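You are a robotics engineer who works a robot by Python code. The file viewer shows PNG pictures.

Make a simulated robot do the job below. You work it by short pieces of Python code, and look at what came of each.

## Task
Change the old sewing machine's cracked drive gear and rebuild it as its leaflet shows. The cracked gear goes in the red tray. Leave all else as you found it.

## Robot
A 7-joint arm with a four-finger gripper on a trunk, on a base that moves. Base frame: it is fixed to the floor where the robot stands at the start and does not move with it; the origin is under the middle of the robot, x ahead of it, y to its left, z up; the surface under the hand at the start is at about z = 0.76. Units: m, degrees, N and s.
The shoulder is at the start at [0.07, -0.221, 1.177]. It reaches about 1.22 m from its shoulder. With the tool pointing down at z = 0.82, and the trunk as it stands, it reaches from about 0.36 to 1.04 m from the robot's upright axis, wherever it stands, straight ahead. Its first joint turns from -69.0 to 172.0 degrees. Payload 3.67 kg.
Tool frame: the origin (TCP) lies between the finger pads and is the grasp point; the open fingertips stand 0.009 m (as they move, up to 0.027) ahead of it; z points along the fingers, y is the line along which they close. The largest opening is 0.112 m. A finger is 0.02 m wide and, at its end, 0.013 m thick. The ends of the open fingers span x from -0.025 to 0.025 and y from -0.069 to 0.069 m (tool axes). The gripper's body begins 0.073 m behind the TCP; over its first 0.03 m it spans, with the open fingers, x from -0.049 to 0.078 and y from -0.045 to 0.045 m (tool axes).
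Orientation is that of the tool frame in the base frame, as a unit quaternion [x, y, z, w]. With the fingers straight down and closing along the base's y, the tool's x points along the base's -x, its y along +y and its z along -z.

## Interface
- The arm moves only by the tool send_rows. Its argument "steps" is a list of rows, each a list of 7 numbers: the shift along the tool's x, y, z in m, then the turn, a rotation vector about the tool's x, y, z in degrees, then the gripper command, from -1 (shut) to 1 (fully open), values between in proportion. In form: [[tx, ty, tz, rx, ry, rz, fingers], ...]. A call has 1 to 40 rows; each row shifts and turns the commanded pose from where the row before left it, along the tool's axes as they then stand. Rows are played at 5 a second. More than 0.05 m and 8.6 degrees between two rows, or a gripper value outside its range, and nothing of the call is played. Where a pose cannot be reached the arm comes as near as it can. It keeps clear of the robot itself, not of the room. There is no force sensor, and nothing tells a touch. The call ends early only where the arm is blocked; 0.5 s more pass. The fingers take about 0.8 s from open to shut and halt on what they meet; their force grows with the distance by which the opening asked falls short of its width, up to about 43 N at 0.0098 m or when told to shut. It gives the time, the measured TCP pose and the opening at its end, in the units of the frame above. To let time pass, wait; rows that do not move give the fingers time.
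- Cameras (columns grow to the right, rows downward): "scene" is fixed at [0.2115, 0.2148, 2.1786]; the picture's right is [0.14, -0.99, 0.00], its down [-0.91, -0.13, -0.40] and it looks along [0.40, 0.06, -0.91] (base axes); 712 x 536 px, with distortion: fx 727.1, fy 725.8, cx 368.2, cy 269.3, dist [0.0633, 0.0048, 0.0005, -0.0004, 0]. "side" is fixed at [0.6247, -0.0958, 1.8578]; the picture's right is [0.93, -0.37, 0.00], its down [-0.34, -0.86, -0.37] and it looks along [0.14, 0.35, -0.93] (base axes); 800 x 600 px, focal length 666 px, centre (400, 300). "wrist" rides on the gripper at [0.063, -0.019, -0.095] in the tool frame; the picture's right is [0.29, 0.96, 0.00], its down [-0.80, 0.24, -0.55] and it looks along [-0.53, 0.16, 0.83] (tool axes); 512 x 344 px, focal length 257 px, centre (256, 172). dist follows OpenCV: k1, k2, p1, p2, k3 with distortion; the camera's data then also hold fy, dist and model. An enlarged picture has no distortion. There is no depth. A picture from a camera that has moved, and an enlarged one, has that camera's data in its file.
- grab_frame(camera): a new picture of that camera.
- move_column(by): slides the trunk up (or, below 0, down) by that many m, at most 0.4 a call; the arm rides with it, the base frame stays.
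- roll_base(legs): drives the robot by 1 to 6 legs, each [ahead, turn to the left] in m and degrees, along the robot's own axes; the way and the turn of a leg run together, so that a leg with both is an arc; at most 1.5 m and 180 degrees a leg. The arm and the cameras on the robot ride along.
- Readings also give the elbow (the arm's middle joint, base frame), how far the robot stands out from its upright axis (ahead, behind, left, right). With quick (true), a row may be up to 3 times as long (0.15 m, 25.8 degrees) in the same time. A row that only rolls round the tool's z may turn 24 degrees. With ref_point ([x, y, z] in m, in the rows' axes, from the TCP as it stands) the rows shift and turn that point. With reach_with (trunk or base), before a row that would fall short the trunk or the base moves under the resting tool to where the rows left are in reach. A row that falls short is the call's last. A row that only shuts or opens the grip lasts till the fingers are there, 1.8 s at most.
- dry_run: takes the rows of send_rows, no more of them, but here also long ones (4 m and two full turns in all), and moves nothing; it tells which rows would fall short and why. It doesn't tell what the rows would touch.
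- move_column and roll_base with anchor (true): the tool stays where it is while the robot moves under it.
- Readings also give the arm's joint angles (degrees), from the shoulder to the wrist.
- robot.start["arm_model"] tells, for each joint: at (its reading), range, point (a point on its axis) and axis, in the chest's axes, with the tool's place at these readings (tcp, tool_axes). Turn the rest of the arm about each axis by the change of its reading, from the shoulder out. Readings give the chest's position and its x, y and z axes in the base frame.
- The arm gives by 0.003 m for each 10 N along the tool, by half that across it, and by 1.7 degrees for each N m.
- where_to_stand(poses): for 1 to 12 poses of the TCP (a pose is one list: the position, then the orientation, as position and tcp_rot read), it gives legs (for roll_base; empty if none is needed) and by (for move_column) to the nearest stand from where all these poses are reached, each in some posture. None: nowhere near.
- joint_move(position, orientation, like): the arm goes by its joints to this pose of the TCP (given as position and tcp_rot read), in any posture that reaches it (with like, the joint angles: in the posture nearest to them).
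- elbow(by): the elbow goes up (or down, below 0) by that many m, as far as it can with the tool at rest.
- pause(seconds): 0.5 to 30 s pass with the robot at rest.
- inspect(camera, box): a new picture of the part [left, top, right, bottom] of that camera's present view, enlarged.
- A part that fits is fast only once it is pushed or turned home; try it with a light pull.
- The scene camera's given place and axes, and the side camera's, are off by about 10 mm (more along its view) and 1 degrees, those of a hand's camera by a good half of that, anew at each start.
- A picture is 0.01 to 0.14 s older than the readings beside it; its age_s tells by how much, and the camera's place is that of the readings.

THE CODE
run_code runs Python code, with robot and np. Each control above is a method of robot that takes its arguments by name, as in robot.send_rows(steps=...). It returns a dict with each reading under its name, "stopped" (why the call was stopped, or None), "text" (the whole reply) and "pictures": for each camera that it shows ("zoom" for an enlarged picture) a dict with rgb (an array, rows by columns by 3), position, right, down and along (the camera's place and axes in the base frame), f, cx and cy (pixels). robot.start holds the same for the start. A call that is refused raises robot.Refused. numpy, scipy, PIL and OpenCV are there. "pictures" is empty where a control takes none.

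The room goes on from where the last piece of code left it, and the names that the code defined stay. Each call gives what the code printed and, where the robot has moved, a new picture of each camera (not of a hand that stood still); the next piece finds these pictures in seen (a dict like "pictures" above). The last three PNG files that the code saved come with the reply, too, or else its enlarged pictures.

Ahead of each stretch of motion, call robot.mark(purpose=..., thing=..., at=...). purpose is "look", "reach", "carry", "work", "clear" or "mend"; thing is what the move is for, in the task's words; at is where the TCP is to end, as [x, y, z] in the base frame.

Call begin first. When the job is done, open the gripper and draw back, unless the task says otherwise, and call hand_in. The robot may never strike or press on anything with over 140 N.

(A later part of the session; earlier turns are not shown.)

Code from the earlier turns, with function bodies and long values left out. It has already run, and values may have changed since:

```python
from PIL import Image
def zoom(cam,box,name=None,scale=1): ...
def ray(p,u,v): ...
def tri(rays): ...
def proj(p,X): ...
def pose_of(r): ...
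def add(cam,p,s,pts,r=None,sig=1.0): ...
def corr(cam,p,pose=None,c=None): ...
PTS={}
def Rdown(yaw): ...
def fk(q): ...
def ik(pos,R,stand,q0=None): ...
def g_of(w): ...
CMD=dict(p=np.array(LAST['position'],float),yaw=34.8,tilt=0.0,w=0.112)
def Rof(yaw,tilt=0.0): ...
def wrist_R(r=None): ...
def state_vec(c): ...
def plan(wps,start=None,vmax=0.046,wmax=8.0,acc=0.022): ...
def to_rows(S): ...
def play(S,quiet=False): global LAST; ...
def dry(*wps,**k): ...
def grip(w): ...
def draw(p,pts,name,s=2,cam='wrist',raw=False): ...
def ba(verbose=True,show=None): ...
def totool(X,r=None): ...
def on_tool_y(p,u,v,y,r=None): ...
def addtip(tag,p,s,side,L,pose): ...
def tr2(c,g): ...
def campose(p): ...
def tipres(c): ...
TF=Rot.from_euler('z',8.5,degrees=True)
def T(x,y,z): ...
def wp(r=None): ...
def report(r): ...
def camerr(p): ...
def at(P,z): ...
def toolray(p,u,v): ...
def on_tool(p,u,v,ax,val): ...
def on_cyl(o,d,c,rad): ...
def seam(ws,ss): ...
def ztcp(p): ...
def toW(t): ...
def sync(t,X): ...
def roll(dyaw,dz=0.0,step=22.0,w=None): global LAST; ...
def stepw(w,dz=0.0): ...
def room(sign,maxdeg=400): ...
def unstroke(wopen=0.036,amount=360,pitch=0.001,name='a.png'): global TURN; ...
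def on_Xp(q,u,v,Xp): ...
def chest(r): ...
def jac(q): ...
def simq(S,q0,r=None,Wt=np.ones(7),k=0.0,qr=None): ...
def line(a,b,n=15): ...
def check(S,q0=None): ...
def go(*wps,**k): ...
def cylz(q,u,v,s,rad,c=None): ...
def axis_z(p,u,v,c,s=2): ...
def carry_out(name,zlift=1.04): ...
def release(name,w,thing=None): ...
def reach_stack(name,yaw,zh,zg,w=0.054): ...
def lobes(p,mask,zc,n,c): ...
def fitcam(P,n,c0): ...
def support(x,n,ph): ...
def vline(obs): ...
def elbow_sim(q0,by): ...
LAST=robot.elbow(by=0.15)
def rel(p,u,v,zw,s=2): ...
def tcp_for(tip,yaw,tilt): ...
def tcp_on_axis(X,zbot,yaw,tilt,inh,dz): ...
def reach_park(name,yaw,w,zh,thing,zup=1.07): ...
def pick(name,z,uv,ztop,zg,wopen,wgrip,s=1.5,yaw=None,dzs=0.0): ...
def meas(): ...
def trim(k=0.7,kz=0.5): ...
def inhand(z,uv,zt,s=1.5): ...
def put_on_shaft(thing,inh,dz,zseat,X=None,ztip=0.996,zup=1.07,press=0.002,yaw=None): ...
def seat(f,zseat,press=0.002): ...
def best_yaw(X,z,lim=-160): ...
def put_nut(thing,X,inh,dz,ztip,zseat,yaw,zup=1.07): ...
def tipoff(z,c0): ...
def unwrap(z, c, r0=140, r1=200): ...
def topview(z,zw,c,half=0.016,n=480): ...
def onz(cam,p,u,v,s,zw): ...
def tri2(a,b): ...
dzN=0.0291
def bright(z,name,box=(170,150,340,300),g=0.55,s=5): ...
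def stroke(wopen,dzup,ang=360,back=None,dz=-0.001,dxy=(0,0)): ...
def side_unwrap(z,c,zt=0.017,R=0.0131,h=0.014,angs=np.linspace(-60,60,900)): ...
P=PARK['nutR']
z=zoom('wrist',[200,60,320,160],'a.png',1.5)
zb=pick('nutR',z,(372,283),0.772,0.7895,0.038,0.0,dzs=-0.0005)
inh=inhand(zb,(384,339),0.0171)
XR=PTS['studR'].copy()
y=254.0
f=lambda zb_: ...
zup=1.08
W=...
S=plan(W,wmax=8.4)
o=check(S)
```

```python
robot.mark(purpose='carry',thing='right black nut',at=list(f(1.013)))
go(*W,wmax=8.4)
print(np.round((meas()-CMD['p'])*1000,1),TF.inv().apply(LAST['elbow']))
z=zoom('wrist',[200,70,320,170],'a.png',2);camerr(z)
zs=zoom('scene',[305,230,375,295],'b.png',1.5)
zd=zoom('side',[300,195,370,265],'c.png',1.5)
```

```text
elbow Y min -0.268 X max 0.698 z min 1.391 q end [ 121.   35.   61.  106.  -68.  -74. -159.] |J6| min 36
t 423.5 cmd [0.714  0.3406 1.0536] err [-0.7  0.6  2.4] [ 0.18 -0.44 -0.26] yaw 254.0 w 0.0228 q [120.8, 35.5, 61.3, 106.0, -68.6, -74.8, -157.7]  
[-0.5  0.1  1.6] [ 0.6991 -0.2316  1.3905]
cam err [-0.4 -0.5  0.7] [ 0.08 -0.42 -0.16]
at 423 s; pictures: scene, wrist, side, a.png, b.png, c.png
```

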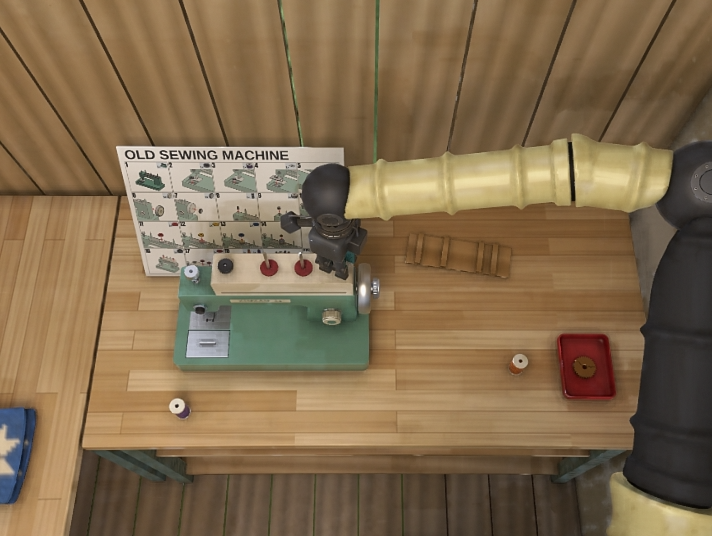

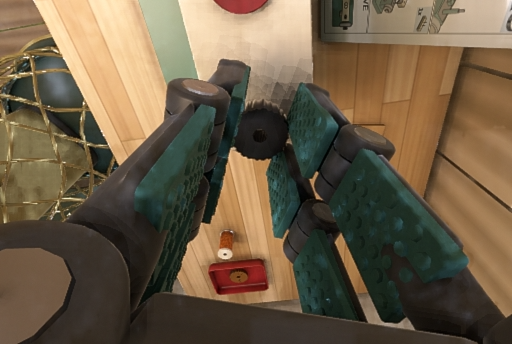

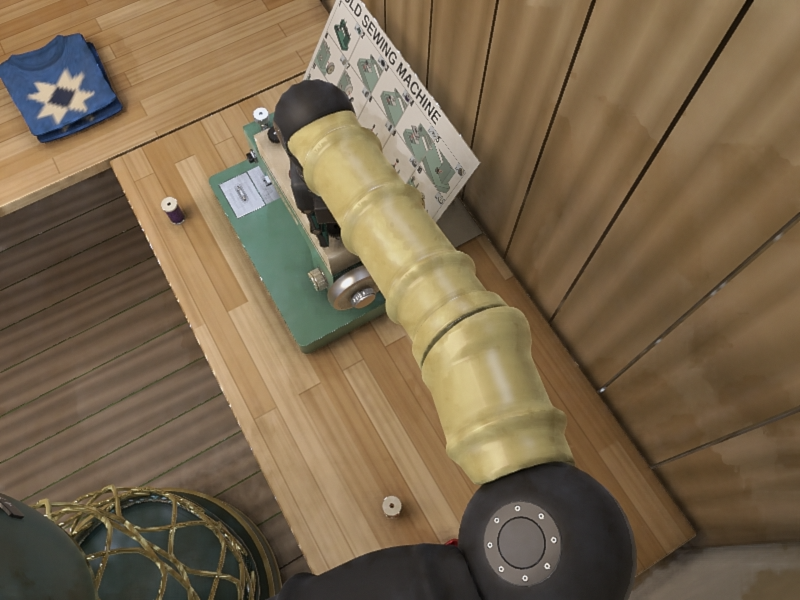

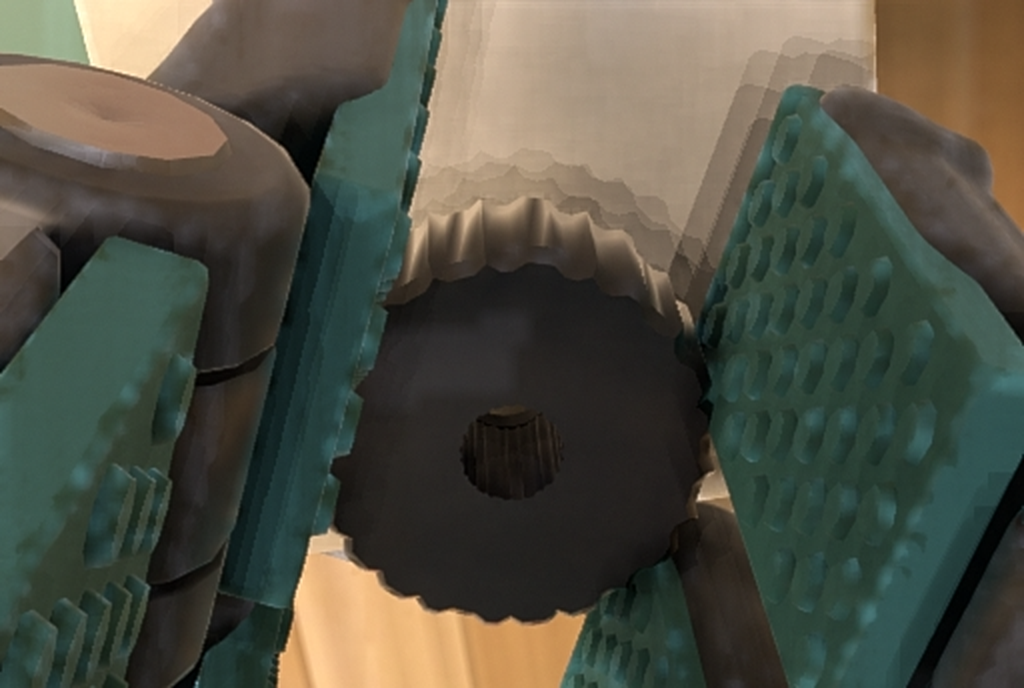

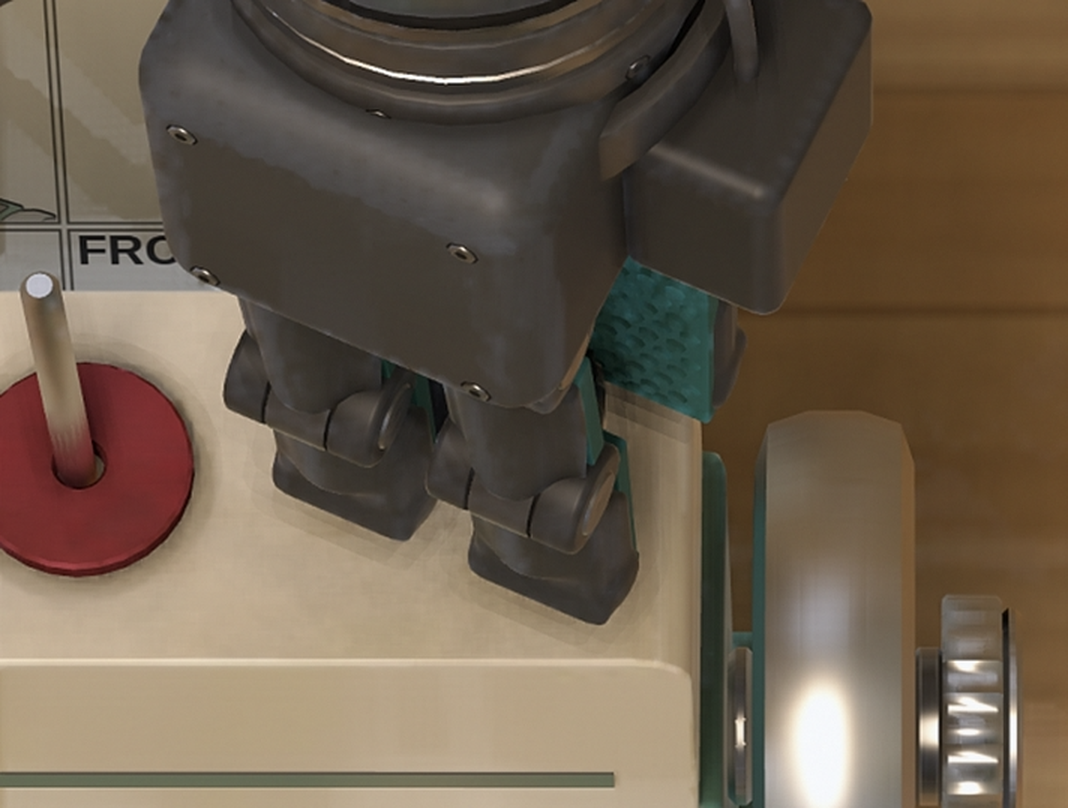

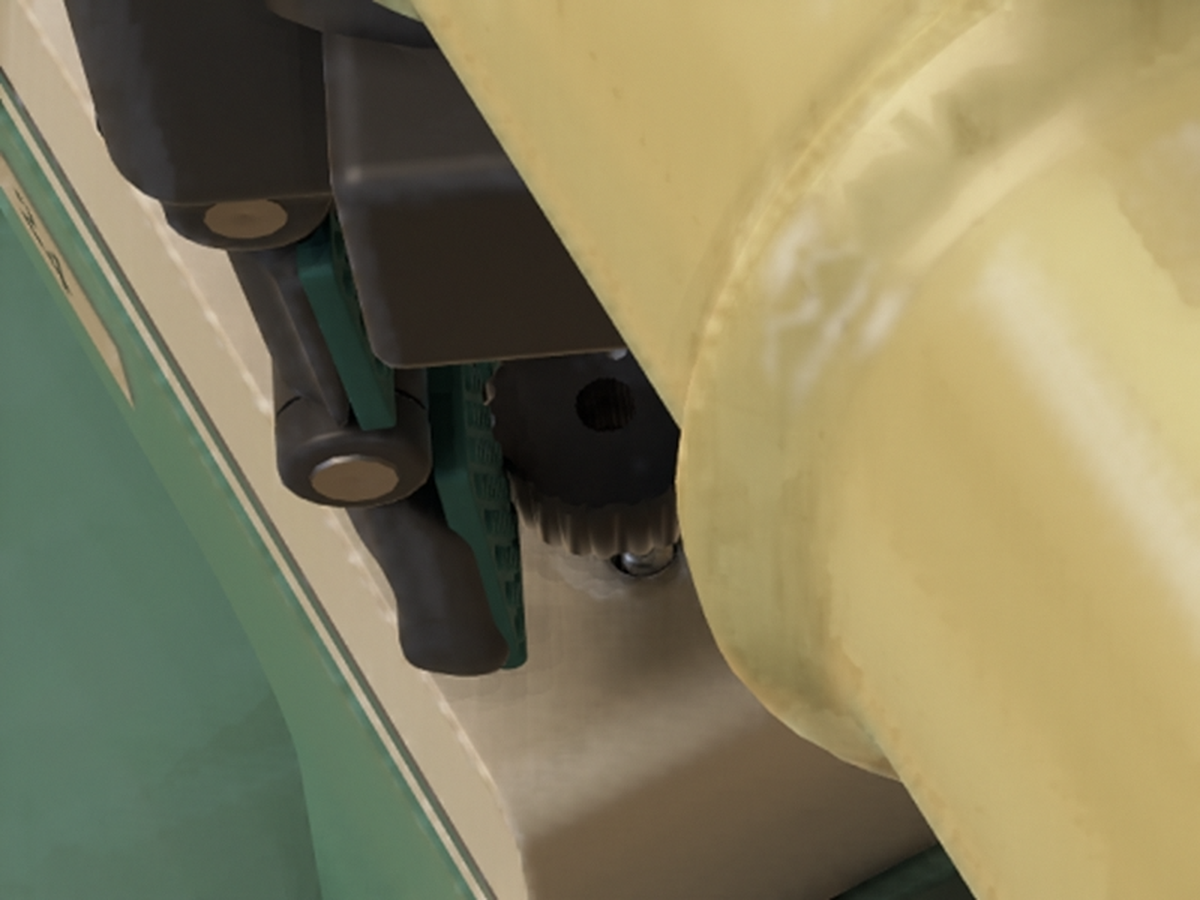

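```python
P=onz('side',zd,605,404,1.5,1.0375);e=(P-PTS['studR'])[:2];print(np.round(e*1000,1))
ee=0.5*(e+np.array([0.0003,0.0001]))+0.5*np.array([-0.0005,0.0001]);print(np.round(ee*1000,1))
assert np.hypot(*ee)<0.002
CMD['p']+=np.r_[0.7*ee,0.0005]
robot.mark(purpose='work',thing='right black nut',at=list(f(1.012)))
go(dict(p=f(1.0215),v=0.003),dict(p=f(1.0115),v=0.004))
print(np.round((meas()-CMD['p'])*1000,1),room(-1),room(1))
z=zoom('wrist',[200,70,320,170],'a.png',2);camerr(z);bright(z,'b.png')
```

```text
[-1.2  1.9]
[-0.7  1.1]
elbow Y min -0.233 X max 0.702 z min 1.381 q end [ 120.   35.   61.  106.  -69.  -74. -158.] |J6| min 74
t 424.5 cmd [0.714  0.3406 1.0406] err [ 1.4 -1.3  0.6] [ 0.07 -0.09 -0.26] yaw 254.0 w 0.0228 q [119.8, 35.7, 61.2, 106.1, -69.4, -74.4, -157.6]  
[ 1.1 -1.1  0.8] 390 20
cam err [ 0.8 -0.9  1. ] [-0.07 -0.16 -0.2 ]
at 424 s; pictures: scene, wrist, side, a.png, b.png
```

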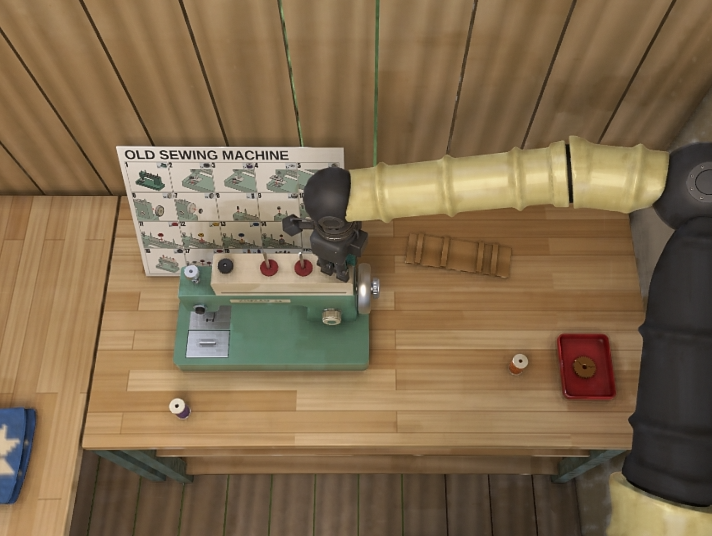

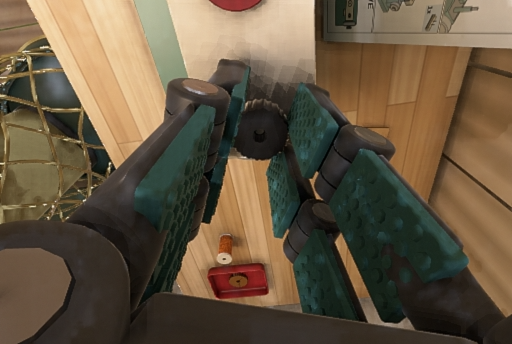

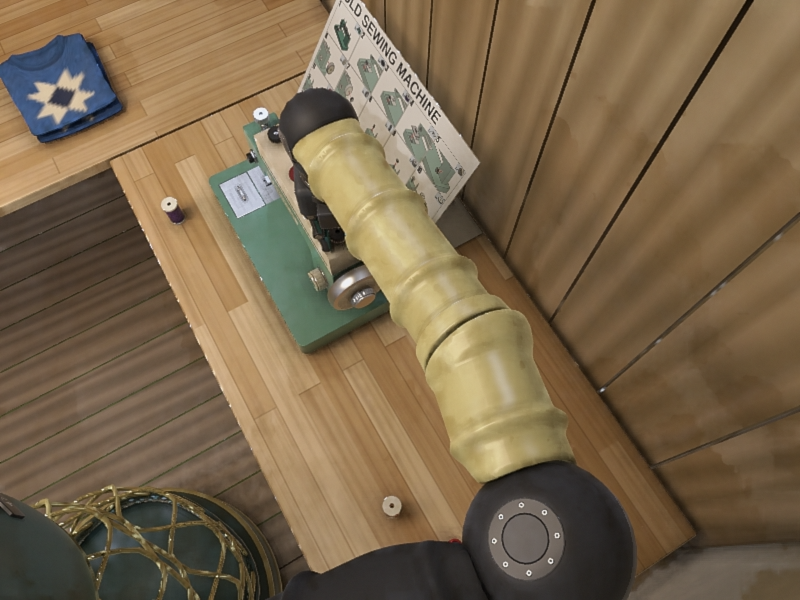

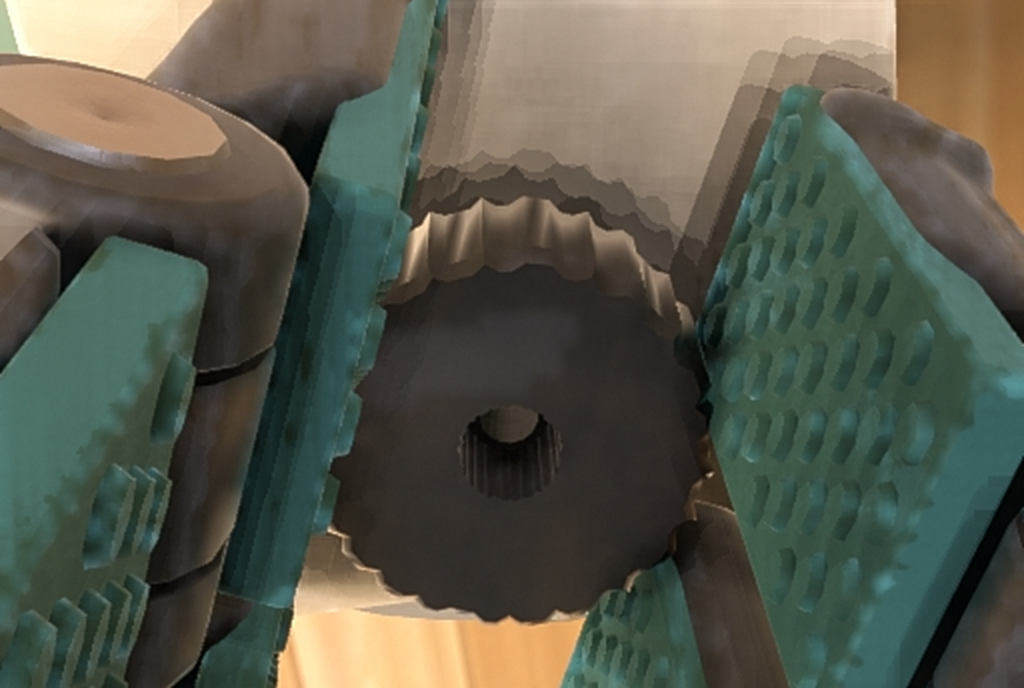

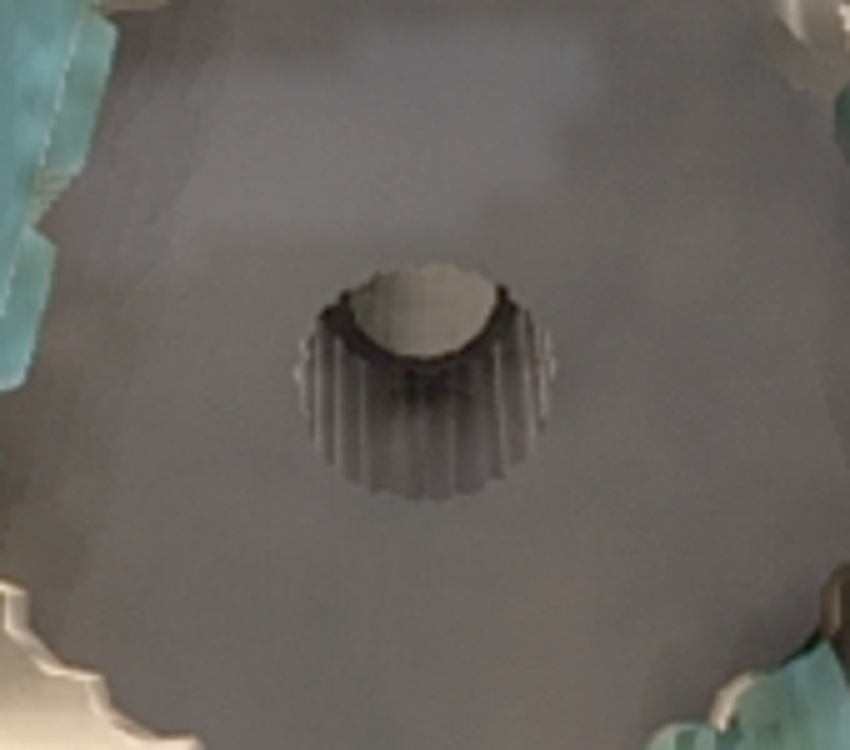

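```python
roll(-386,dz=-0.0015,step=23.8)
z=zoom('wrist',[200,70,320,170]);camerr(z);bright(z,'b.png')
print(np.round((meas()-CMD['p'])*1000,1),room(-1),room(1,420),TF.inv().apply(LAST['elbow']))
S=plan([dict(yaw=CMD['yaw']+398)],wmax=8);o=check(S)
```

```text
t 428.4 cmd [0.714  0.3406 1.0391] err [ 1.3 -1.2 -0.2] [ 0.19 -0.42 -0.1 ] yaw -132.0 w 0.0228 q [148.9, -13.8, 1.7, 106.1, 15.9, -42.5, 163.8]  
cam err [ 0.  -1.3  1. ] [ 0.11 -0.29 -0.34]
Traceback (most recent call last):
  File "code143", line 3, in <module>
    print(np.round((meas()-CMD['p'])*1000,1),room(-1),room(1,420),TF.inv().apply(LAST['elbow']))
                                                      ~~~~^^^^^^^
  File "code45", line 8, in room
    t=robot.dry_run(steps=[[0,0,0,0,0,-10*sign,g_of(CMD['w'])]]*n)['text']
      ~~~~~~~~~~~~~^^^^^^^^^^^^^^^^^^^^^^^^^^^^^^^^^^^^^^^^^^^^^^^
Refused: the rows must be a list of 1 to 40 entries
at 428 s; pictures: scene, wrist, side, b.png
```

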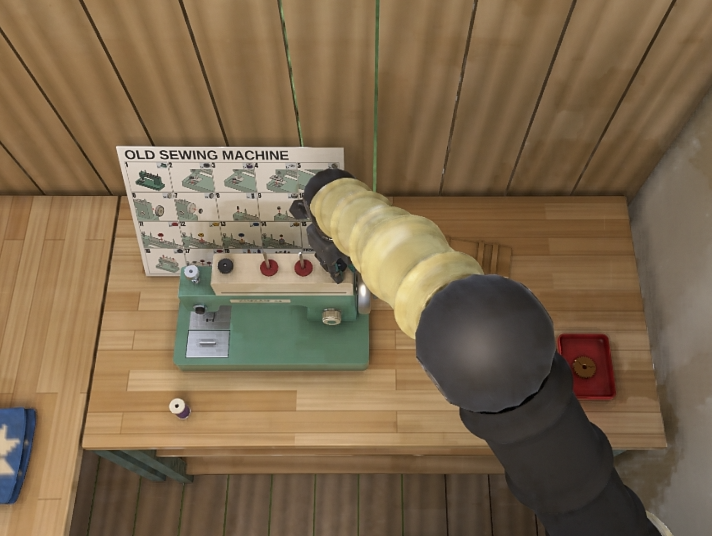

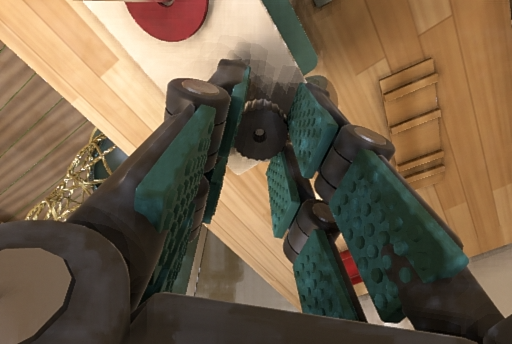

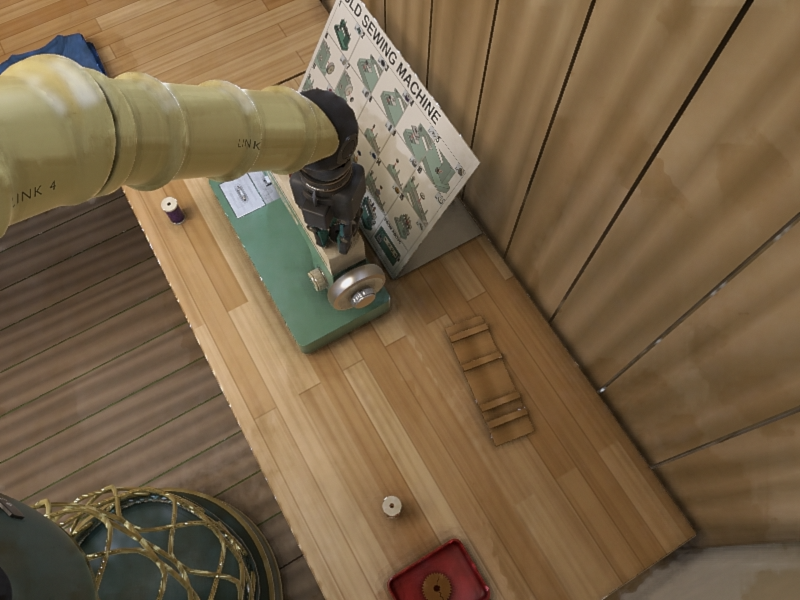

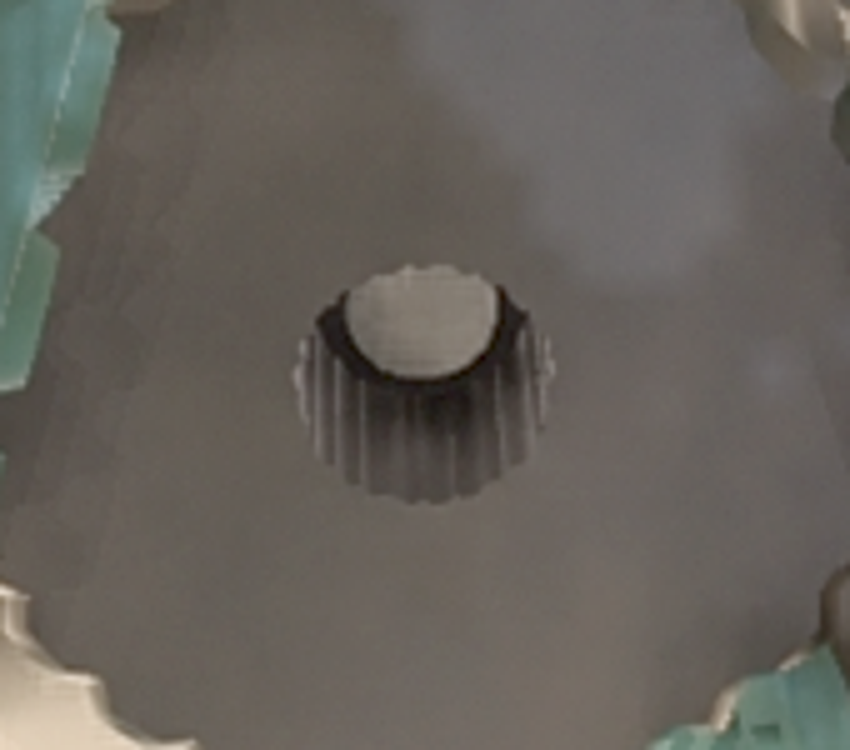

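```python
print(room(-1),room(1))
S=plan([dict(yaw=CMD['yaw']+394)],wmax=8);o=check(S)
assert o[:,8].min()>-0.28
robot.mark(purpose='work',thing='right black nut',at=list(at(CMD['p'],1.039)))
z0,z=stroke(0.037,0.0008,ang=396,back=394,dxy=(0.0004,-0.0005))
print(room(-1),room(1))
```

```text
10 400
elbow Y min -0.236 X max 0.708 z min 1.364 q end [ 117.   36.   64.  106.  -71.  -76. -161.] |J6| min 42
t 429.3 cmd [0.7144 0.3401 1.0391] err [ 1.9 -0.4  0.3] [ 0.24 -0.27 -0.1 ] yaw -132.0 w 0.0364 q [148.8, -13.2, 2.0, 106.2, 15.1, -42.2, 164.4]  
t 433.3 cmd [0.7144 0.3401 1.0399] err [-0.4 -1.1  0.3] [ 0.31 -0.18  0.13] yaw 262.0 w 0.0364 q [117.9, 36.5, 63.6, 106.2, -70.8, -75.9, -165.2]  
t 433.9 cmd [0.7144 0.3401 1.0399] err [ 0.8 -0.5  0.2] [ 0.23 -0.26  0.13] yaw 262.0 w 0.0234 q [118.0, 36.5, 63.6, 106.1, -70.9, -75.8, -165.3]  
t 438.0 cmd [0.7144 0.3401 1.0389] err [0.2 0.  0.3] [ 0.45 -0.18 -0.35] yaw -134.0 w 0.0234 q [148.8, -12.8, 2.3, 106.3, 14.7, -42.1, 166.9]  
cam err [-0.3 -0.8 -0.5] [ 0.39 -0.19 -0.35]
[-0.  -0.4 -0.1]
0 400
at 438 s; pictures: scene, wrist, side, a.png, b.png
```

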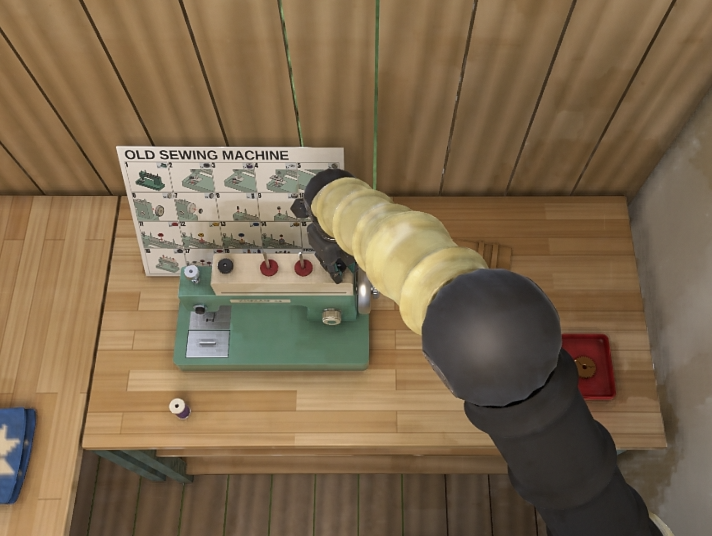

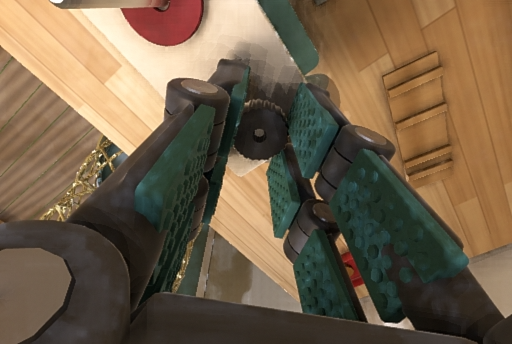

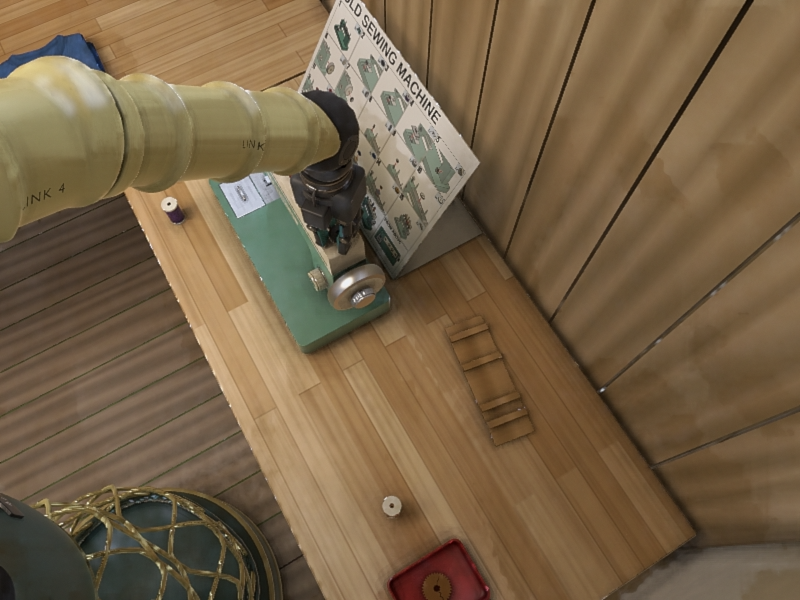

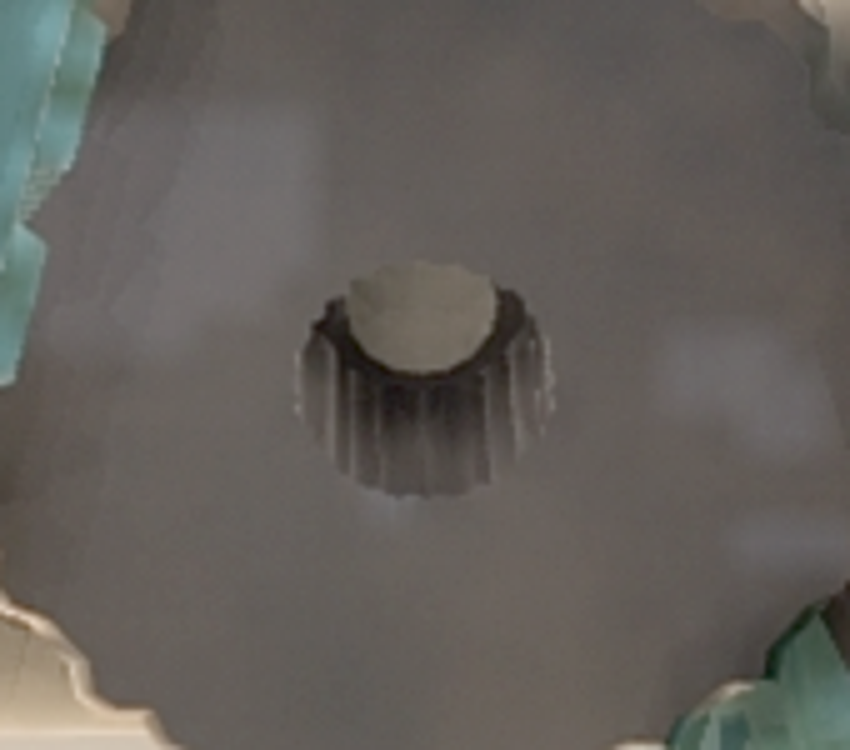

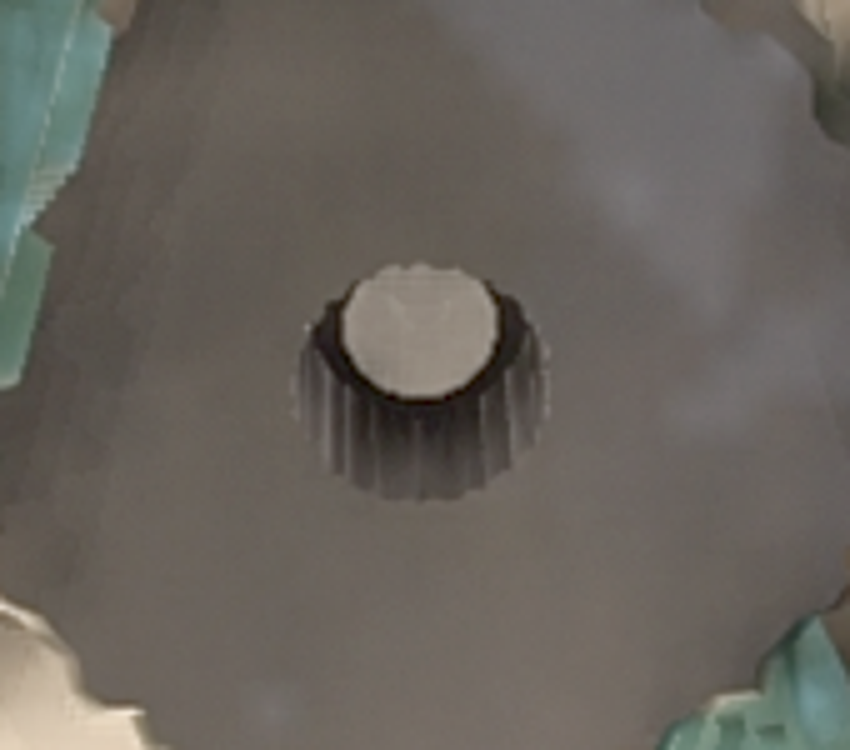

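```python
S=plan([dict(yaw=CMD['yaw']+399)],wmax=8);o=check(S)
assert o[:,8].min()>-0.28
robot.mark(purpose='work',thing='right black nut',at=list(at(CMD['p'],1.038)))
z0,z=stroke(0.037,0.0002,ang=400,back=399)
print(room(-1),room(1))
```

```text
elbow Y min -0.239 X max 0.710 z min 1.357 q end [ 117.   37.   65.  106.  -72.  -77. -168.] |J6| min 42
t 438.7 cmd [0.7144 0.3401 1.0389] err [-0.6 -1.1  0.7] [-0.23 -0.35 -0.46] yaw -134.0 w 0.0366 q [148.8, -13.2, 2.2, 106.0, 14.6, -42.6, 167.2]  
t 442.7 cmd [0.7144 0.3401 1.0391] err [-1.2 -1.1  1.7] [ 0.17  0.15 -0.11] yaw 265.0 w 0.0366 q [117.4, 36.7, 64.1, 106.1, -71.1, -76.1, -168.1]  
t 443.2 cmd [0.7144 0.3401 1.0391] err [0.9 0.  2.6] [0.33 0.15 0.06] yaw 265.0 w 0.0235 q [117.4, 36.7, 64.1, 106.1, -71.1, -76.1, -168.2]  
t 447.2 cmd [0.7144 0.3401 1.0381] err [ 1.2 -0.2  1.2] [ 0.19 -0.17 -0.44] yaw -135.0 w 0.0233 q [148.7, -11.5, 3.3, 106.2, 12.3, -41.9, 169.9]  
cam err [ 0.1 -0.9 -0.3] [ 0.3  -0.1  -0.38]
[ 0.7 -0.5  0.5]
0 400
at 447 s; pictures: scene, wrist, side, a.png, b.png
```

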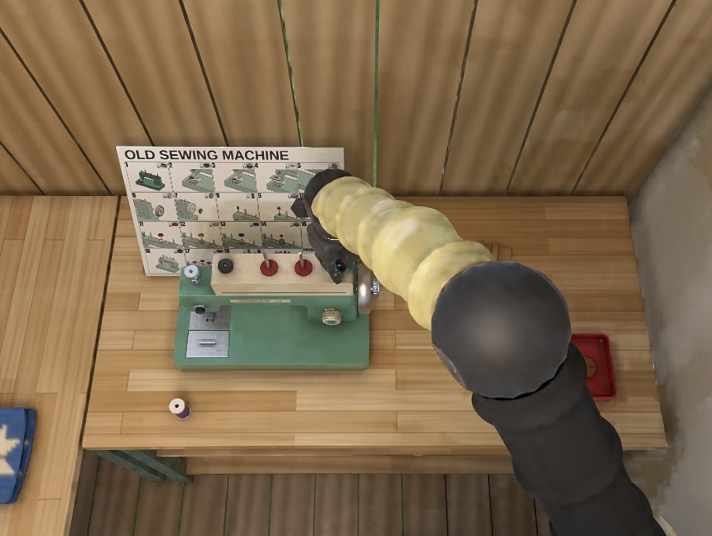

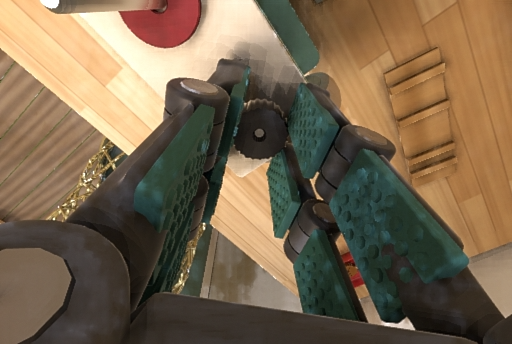

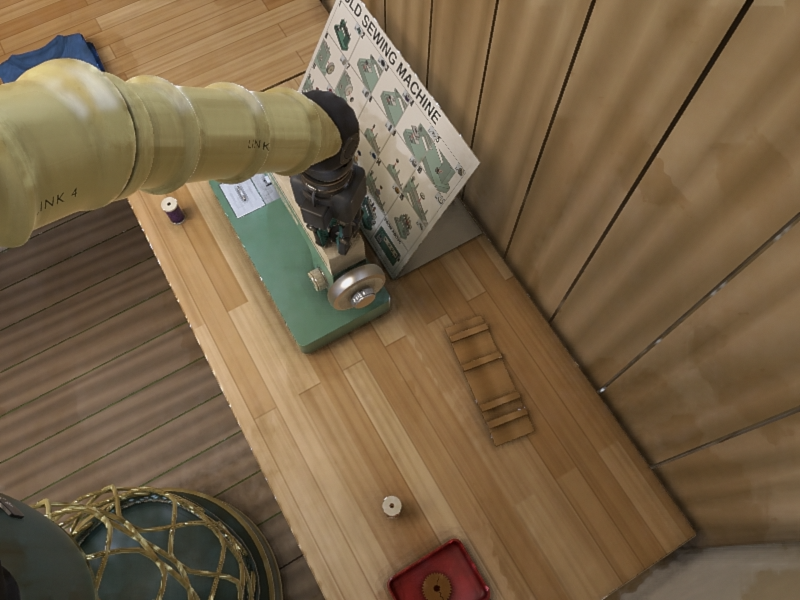

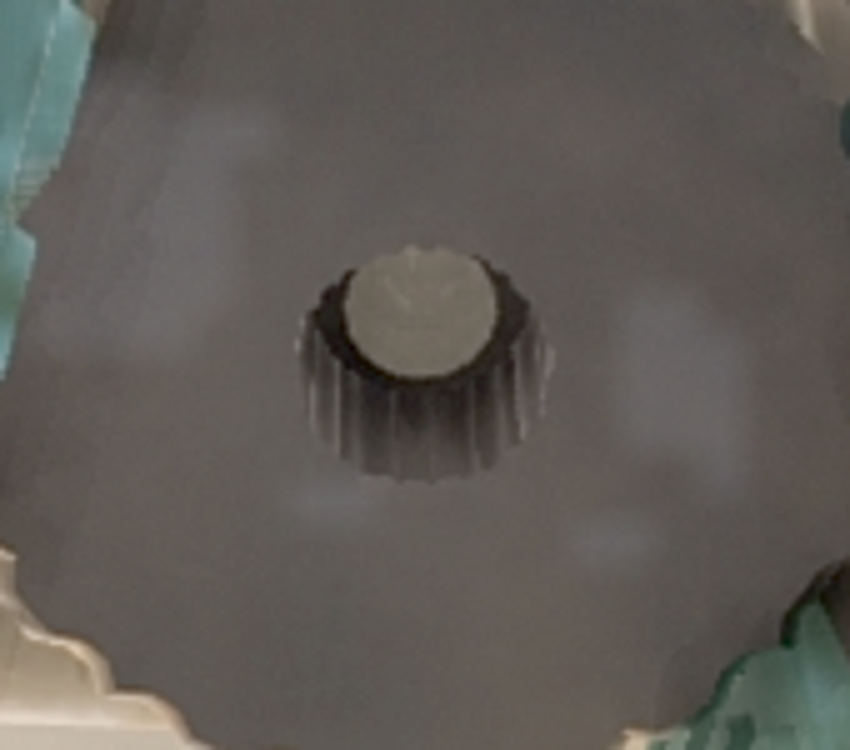

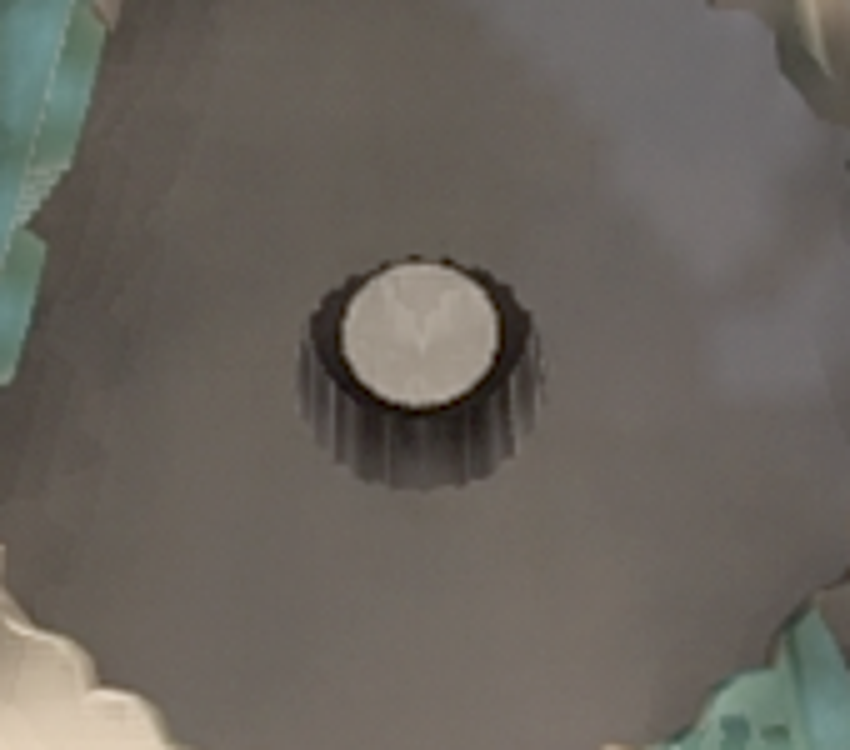

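```python
S=plan([dict(yaw=CMD['yaw']+400)],wmax=8);o=check(S)
assert o[:,8].min()>-0.28
robot.mark(purpose='work',thing='right black nut',at=list(at(CMD['p'],1.037)))
z0,z1=stroke(0.037,-0.0002,ang=360,back=400)
print(room(-1),room(1))
ims=[side_unwrap(zz,c) for zz,c in [(z0,(508,448)),(z1,(508,450))]]
im=np.vstack(ims);im[:,::75]=[255,0,0]
Image.fromarray(im).save('c.png')
```

```text
elbow Y min -0.239 X max 0.712 z min 1.353 q end [ 116.   37.   66.  106.  -72.  -77. -168.] |J6| min 42
t 448.1 cmd [0.7144 0.3401 1.0381] err [ 0.5 -1.3  1.3] [ 0.15 -0.06 -0.33] yaw -135.0 w 0.0373 q [148.7, -11.7, 3.3, 106.3, 12.3, -42.0, 169.9]  
t 452.2 cmd [0.7144 0.3401 1.0379] err [-0.4 -0.1  0.1] [0.08 0.08 0.22] yaw 265.0 w 0.0373 q [117.0, 36.8, 64.5, 106.0, -71.4, -76.5, -168.2]  
t 452.8 cmd [0.7144 0.3401 1.0379] err [-0.7  0.4 -0.2] [0.08 0.08 0.22] yaw 265.0 w 0.0238 q [117.0, 36.7, 64.5, 106.0, -71.4, -76.4, -168.1]  
t 456.7 cmd [0.7144 0.3401 1.0369] err [ 1.4 -0.7  0.8] [ 0.15 -0.17  0.22] yaw -95.0 w 0.0238 q [147.5, -2.7, 10.7, 106.2, -5.4, -41.2, 144.1]  
cam err [ 0.2 -0.7 -0. ] [ 0.17 -0.24  0.02]
[ 0.8 -0.7  0.4]
40 370
at 457 s; pictures: scene, wrist, side, a.png, b.png, c.png
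```

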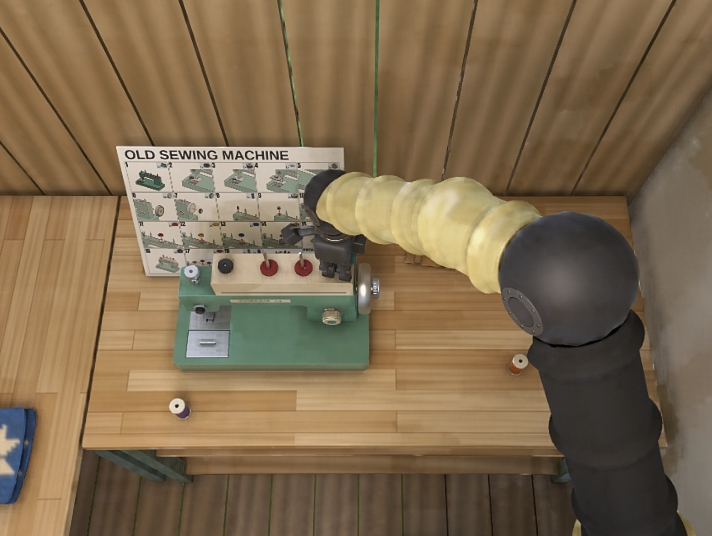

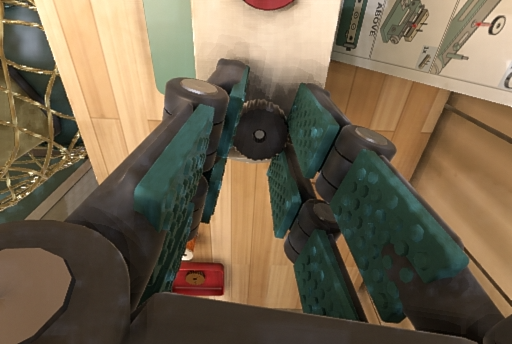

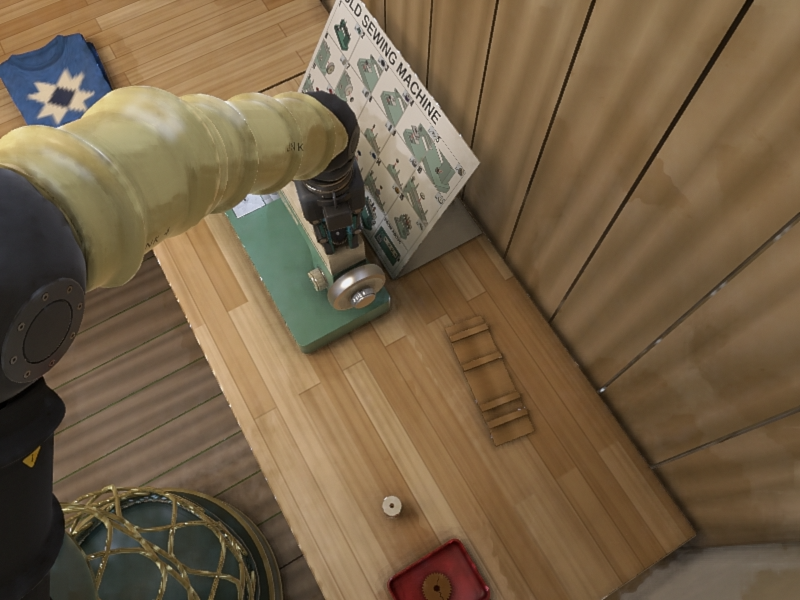

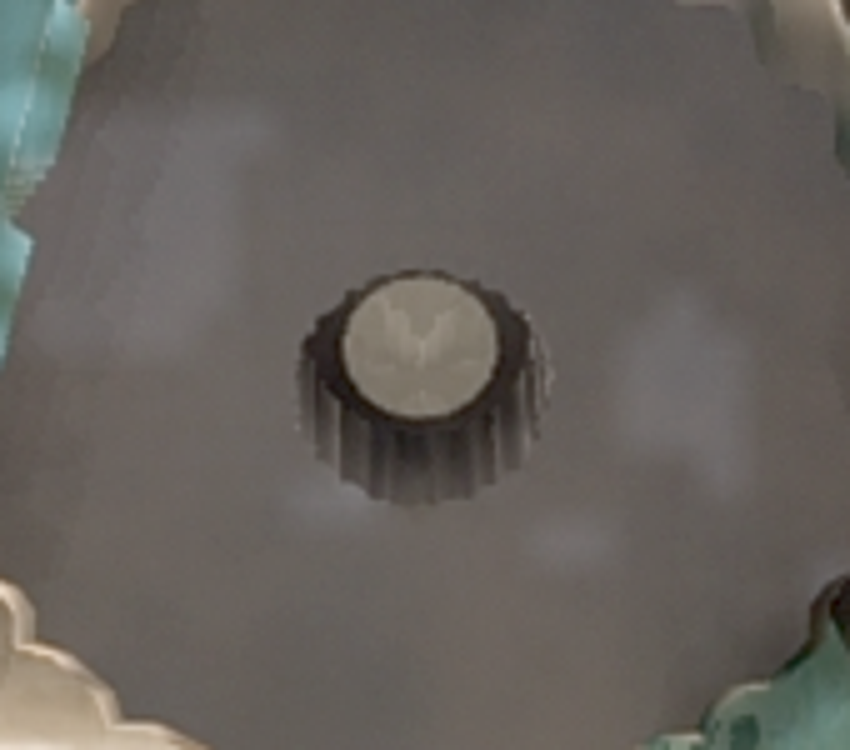

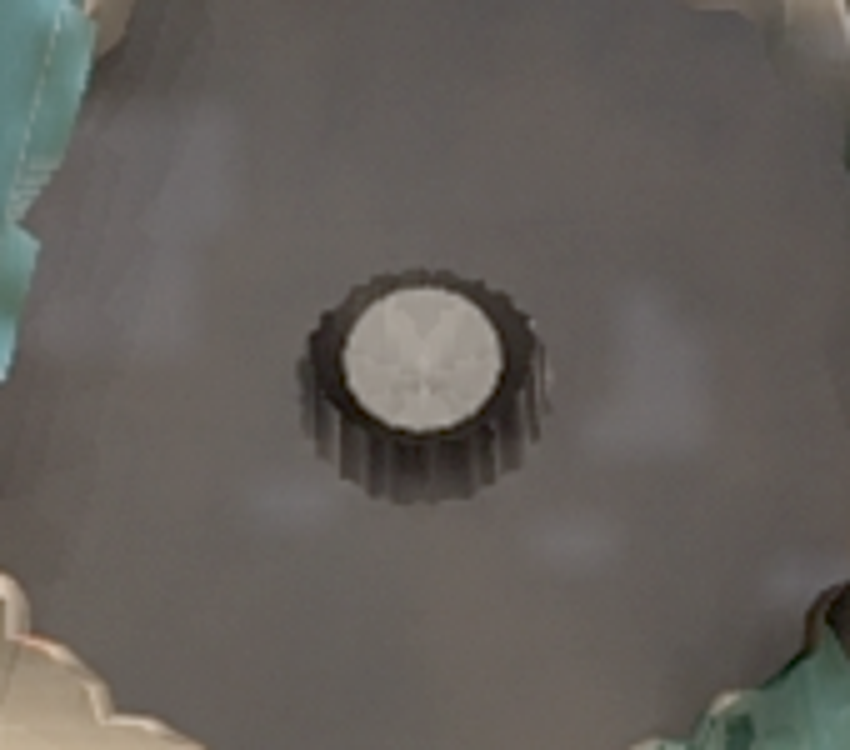

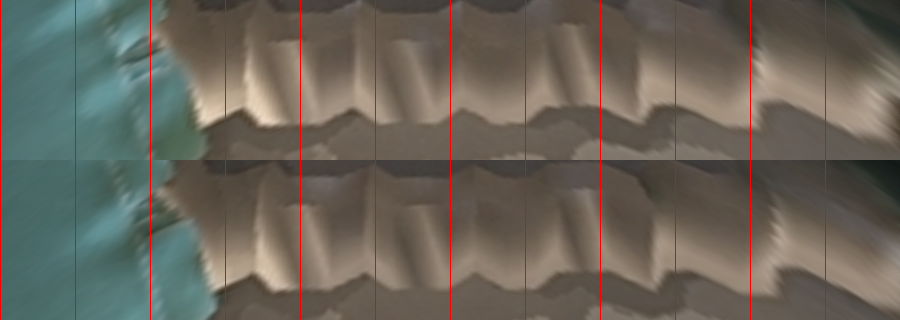

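```python
roll(-36,dz=0,step=12)
z2=zoom('wrist',[200,70,320,170],'a.png',2);camerr(z2);bright(z2,'b.png')
ims=[side_unwrap(zz,c) for zz,c in [(z1,(508,450)),(z2,(508,450))]]
im=np.vstack(ims);im[:,::75]=[255,0,0]
Image.fromarray(im).save('c.png');print(room(-1))
```

```text
t 457.9 cmd [0.7144 0.3401 1.0369] err [ 1.4 -0.7  0.8] [ 0.35 -0.22  0.44] yaw -131.0 w 0.0238 q [148.6, -11.5, 3.5, 106.2, 11.9, -41.6, 165.5]  
cam err [-0.5  0.9 -0.3] [ 0.22 -0.23  0.38]
10
at 458 s; pictures: scene, wrist, side, a.png, b.png, c.png
```

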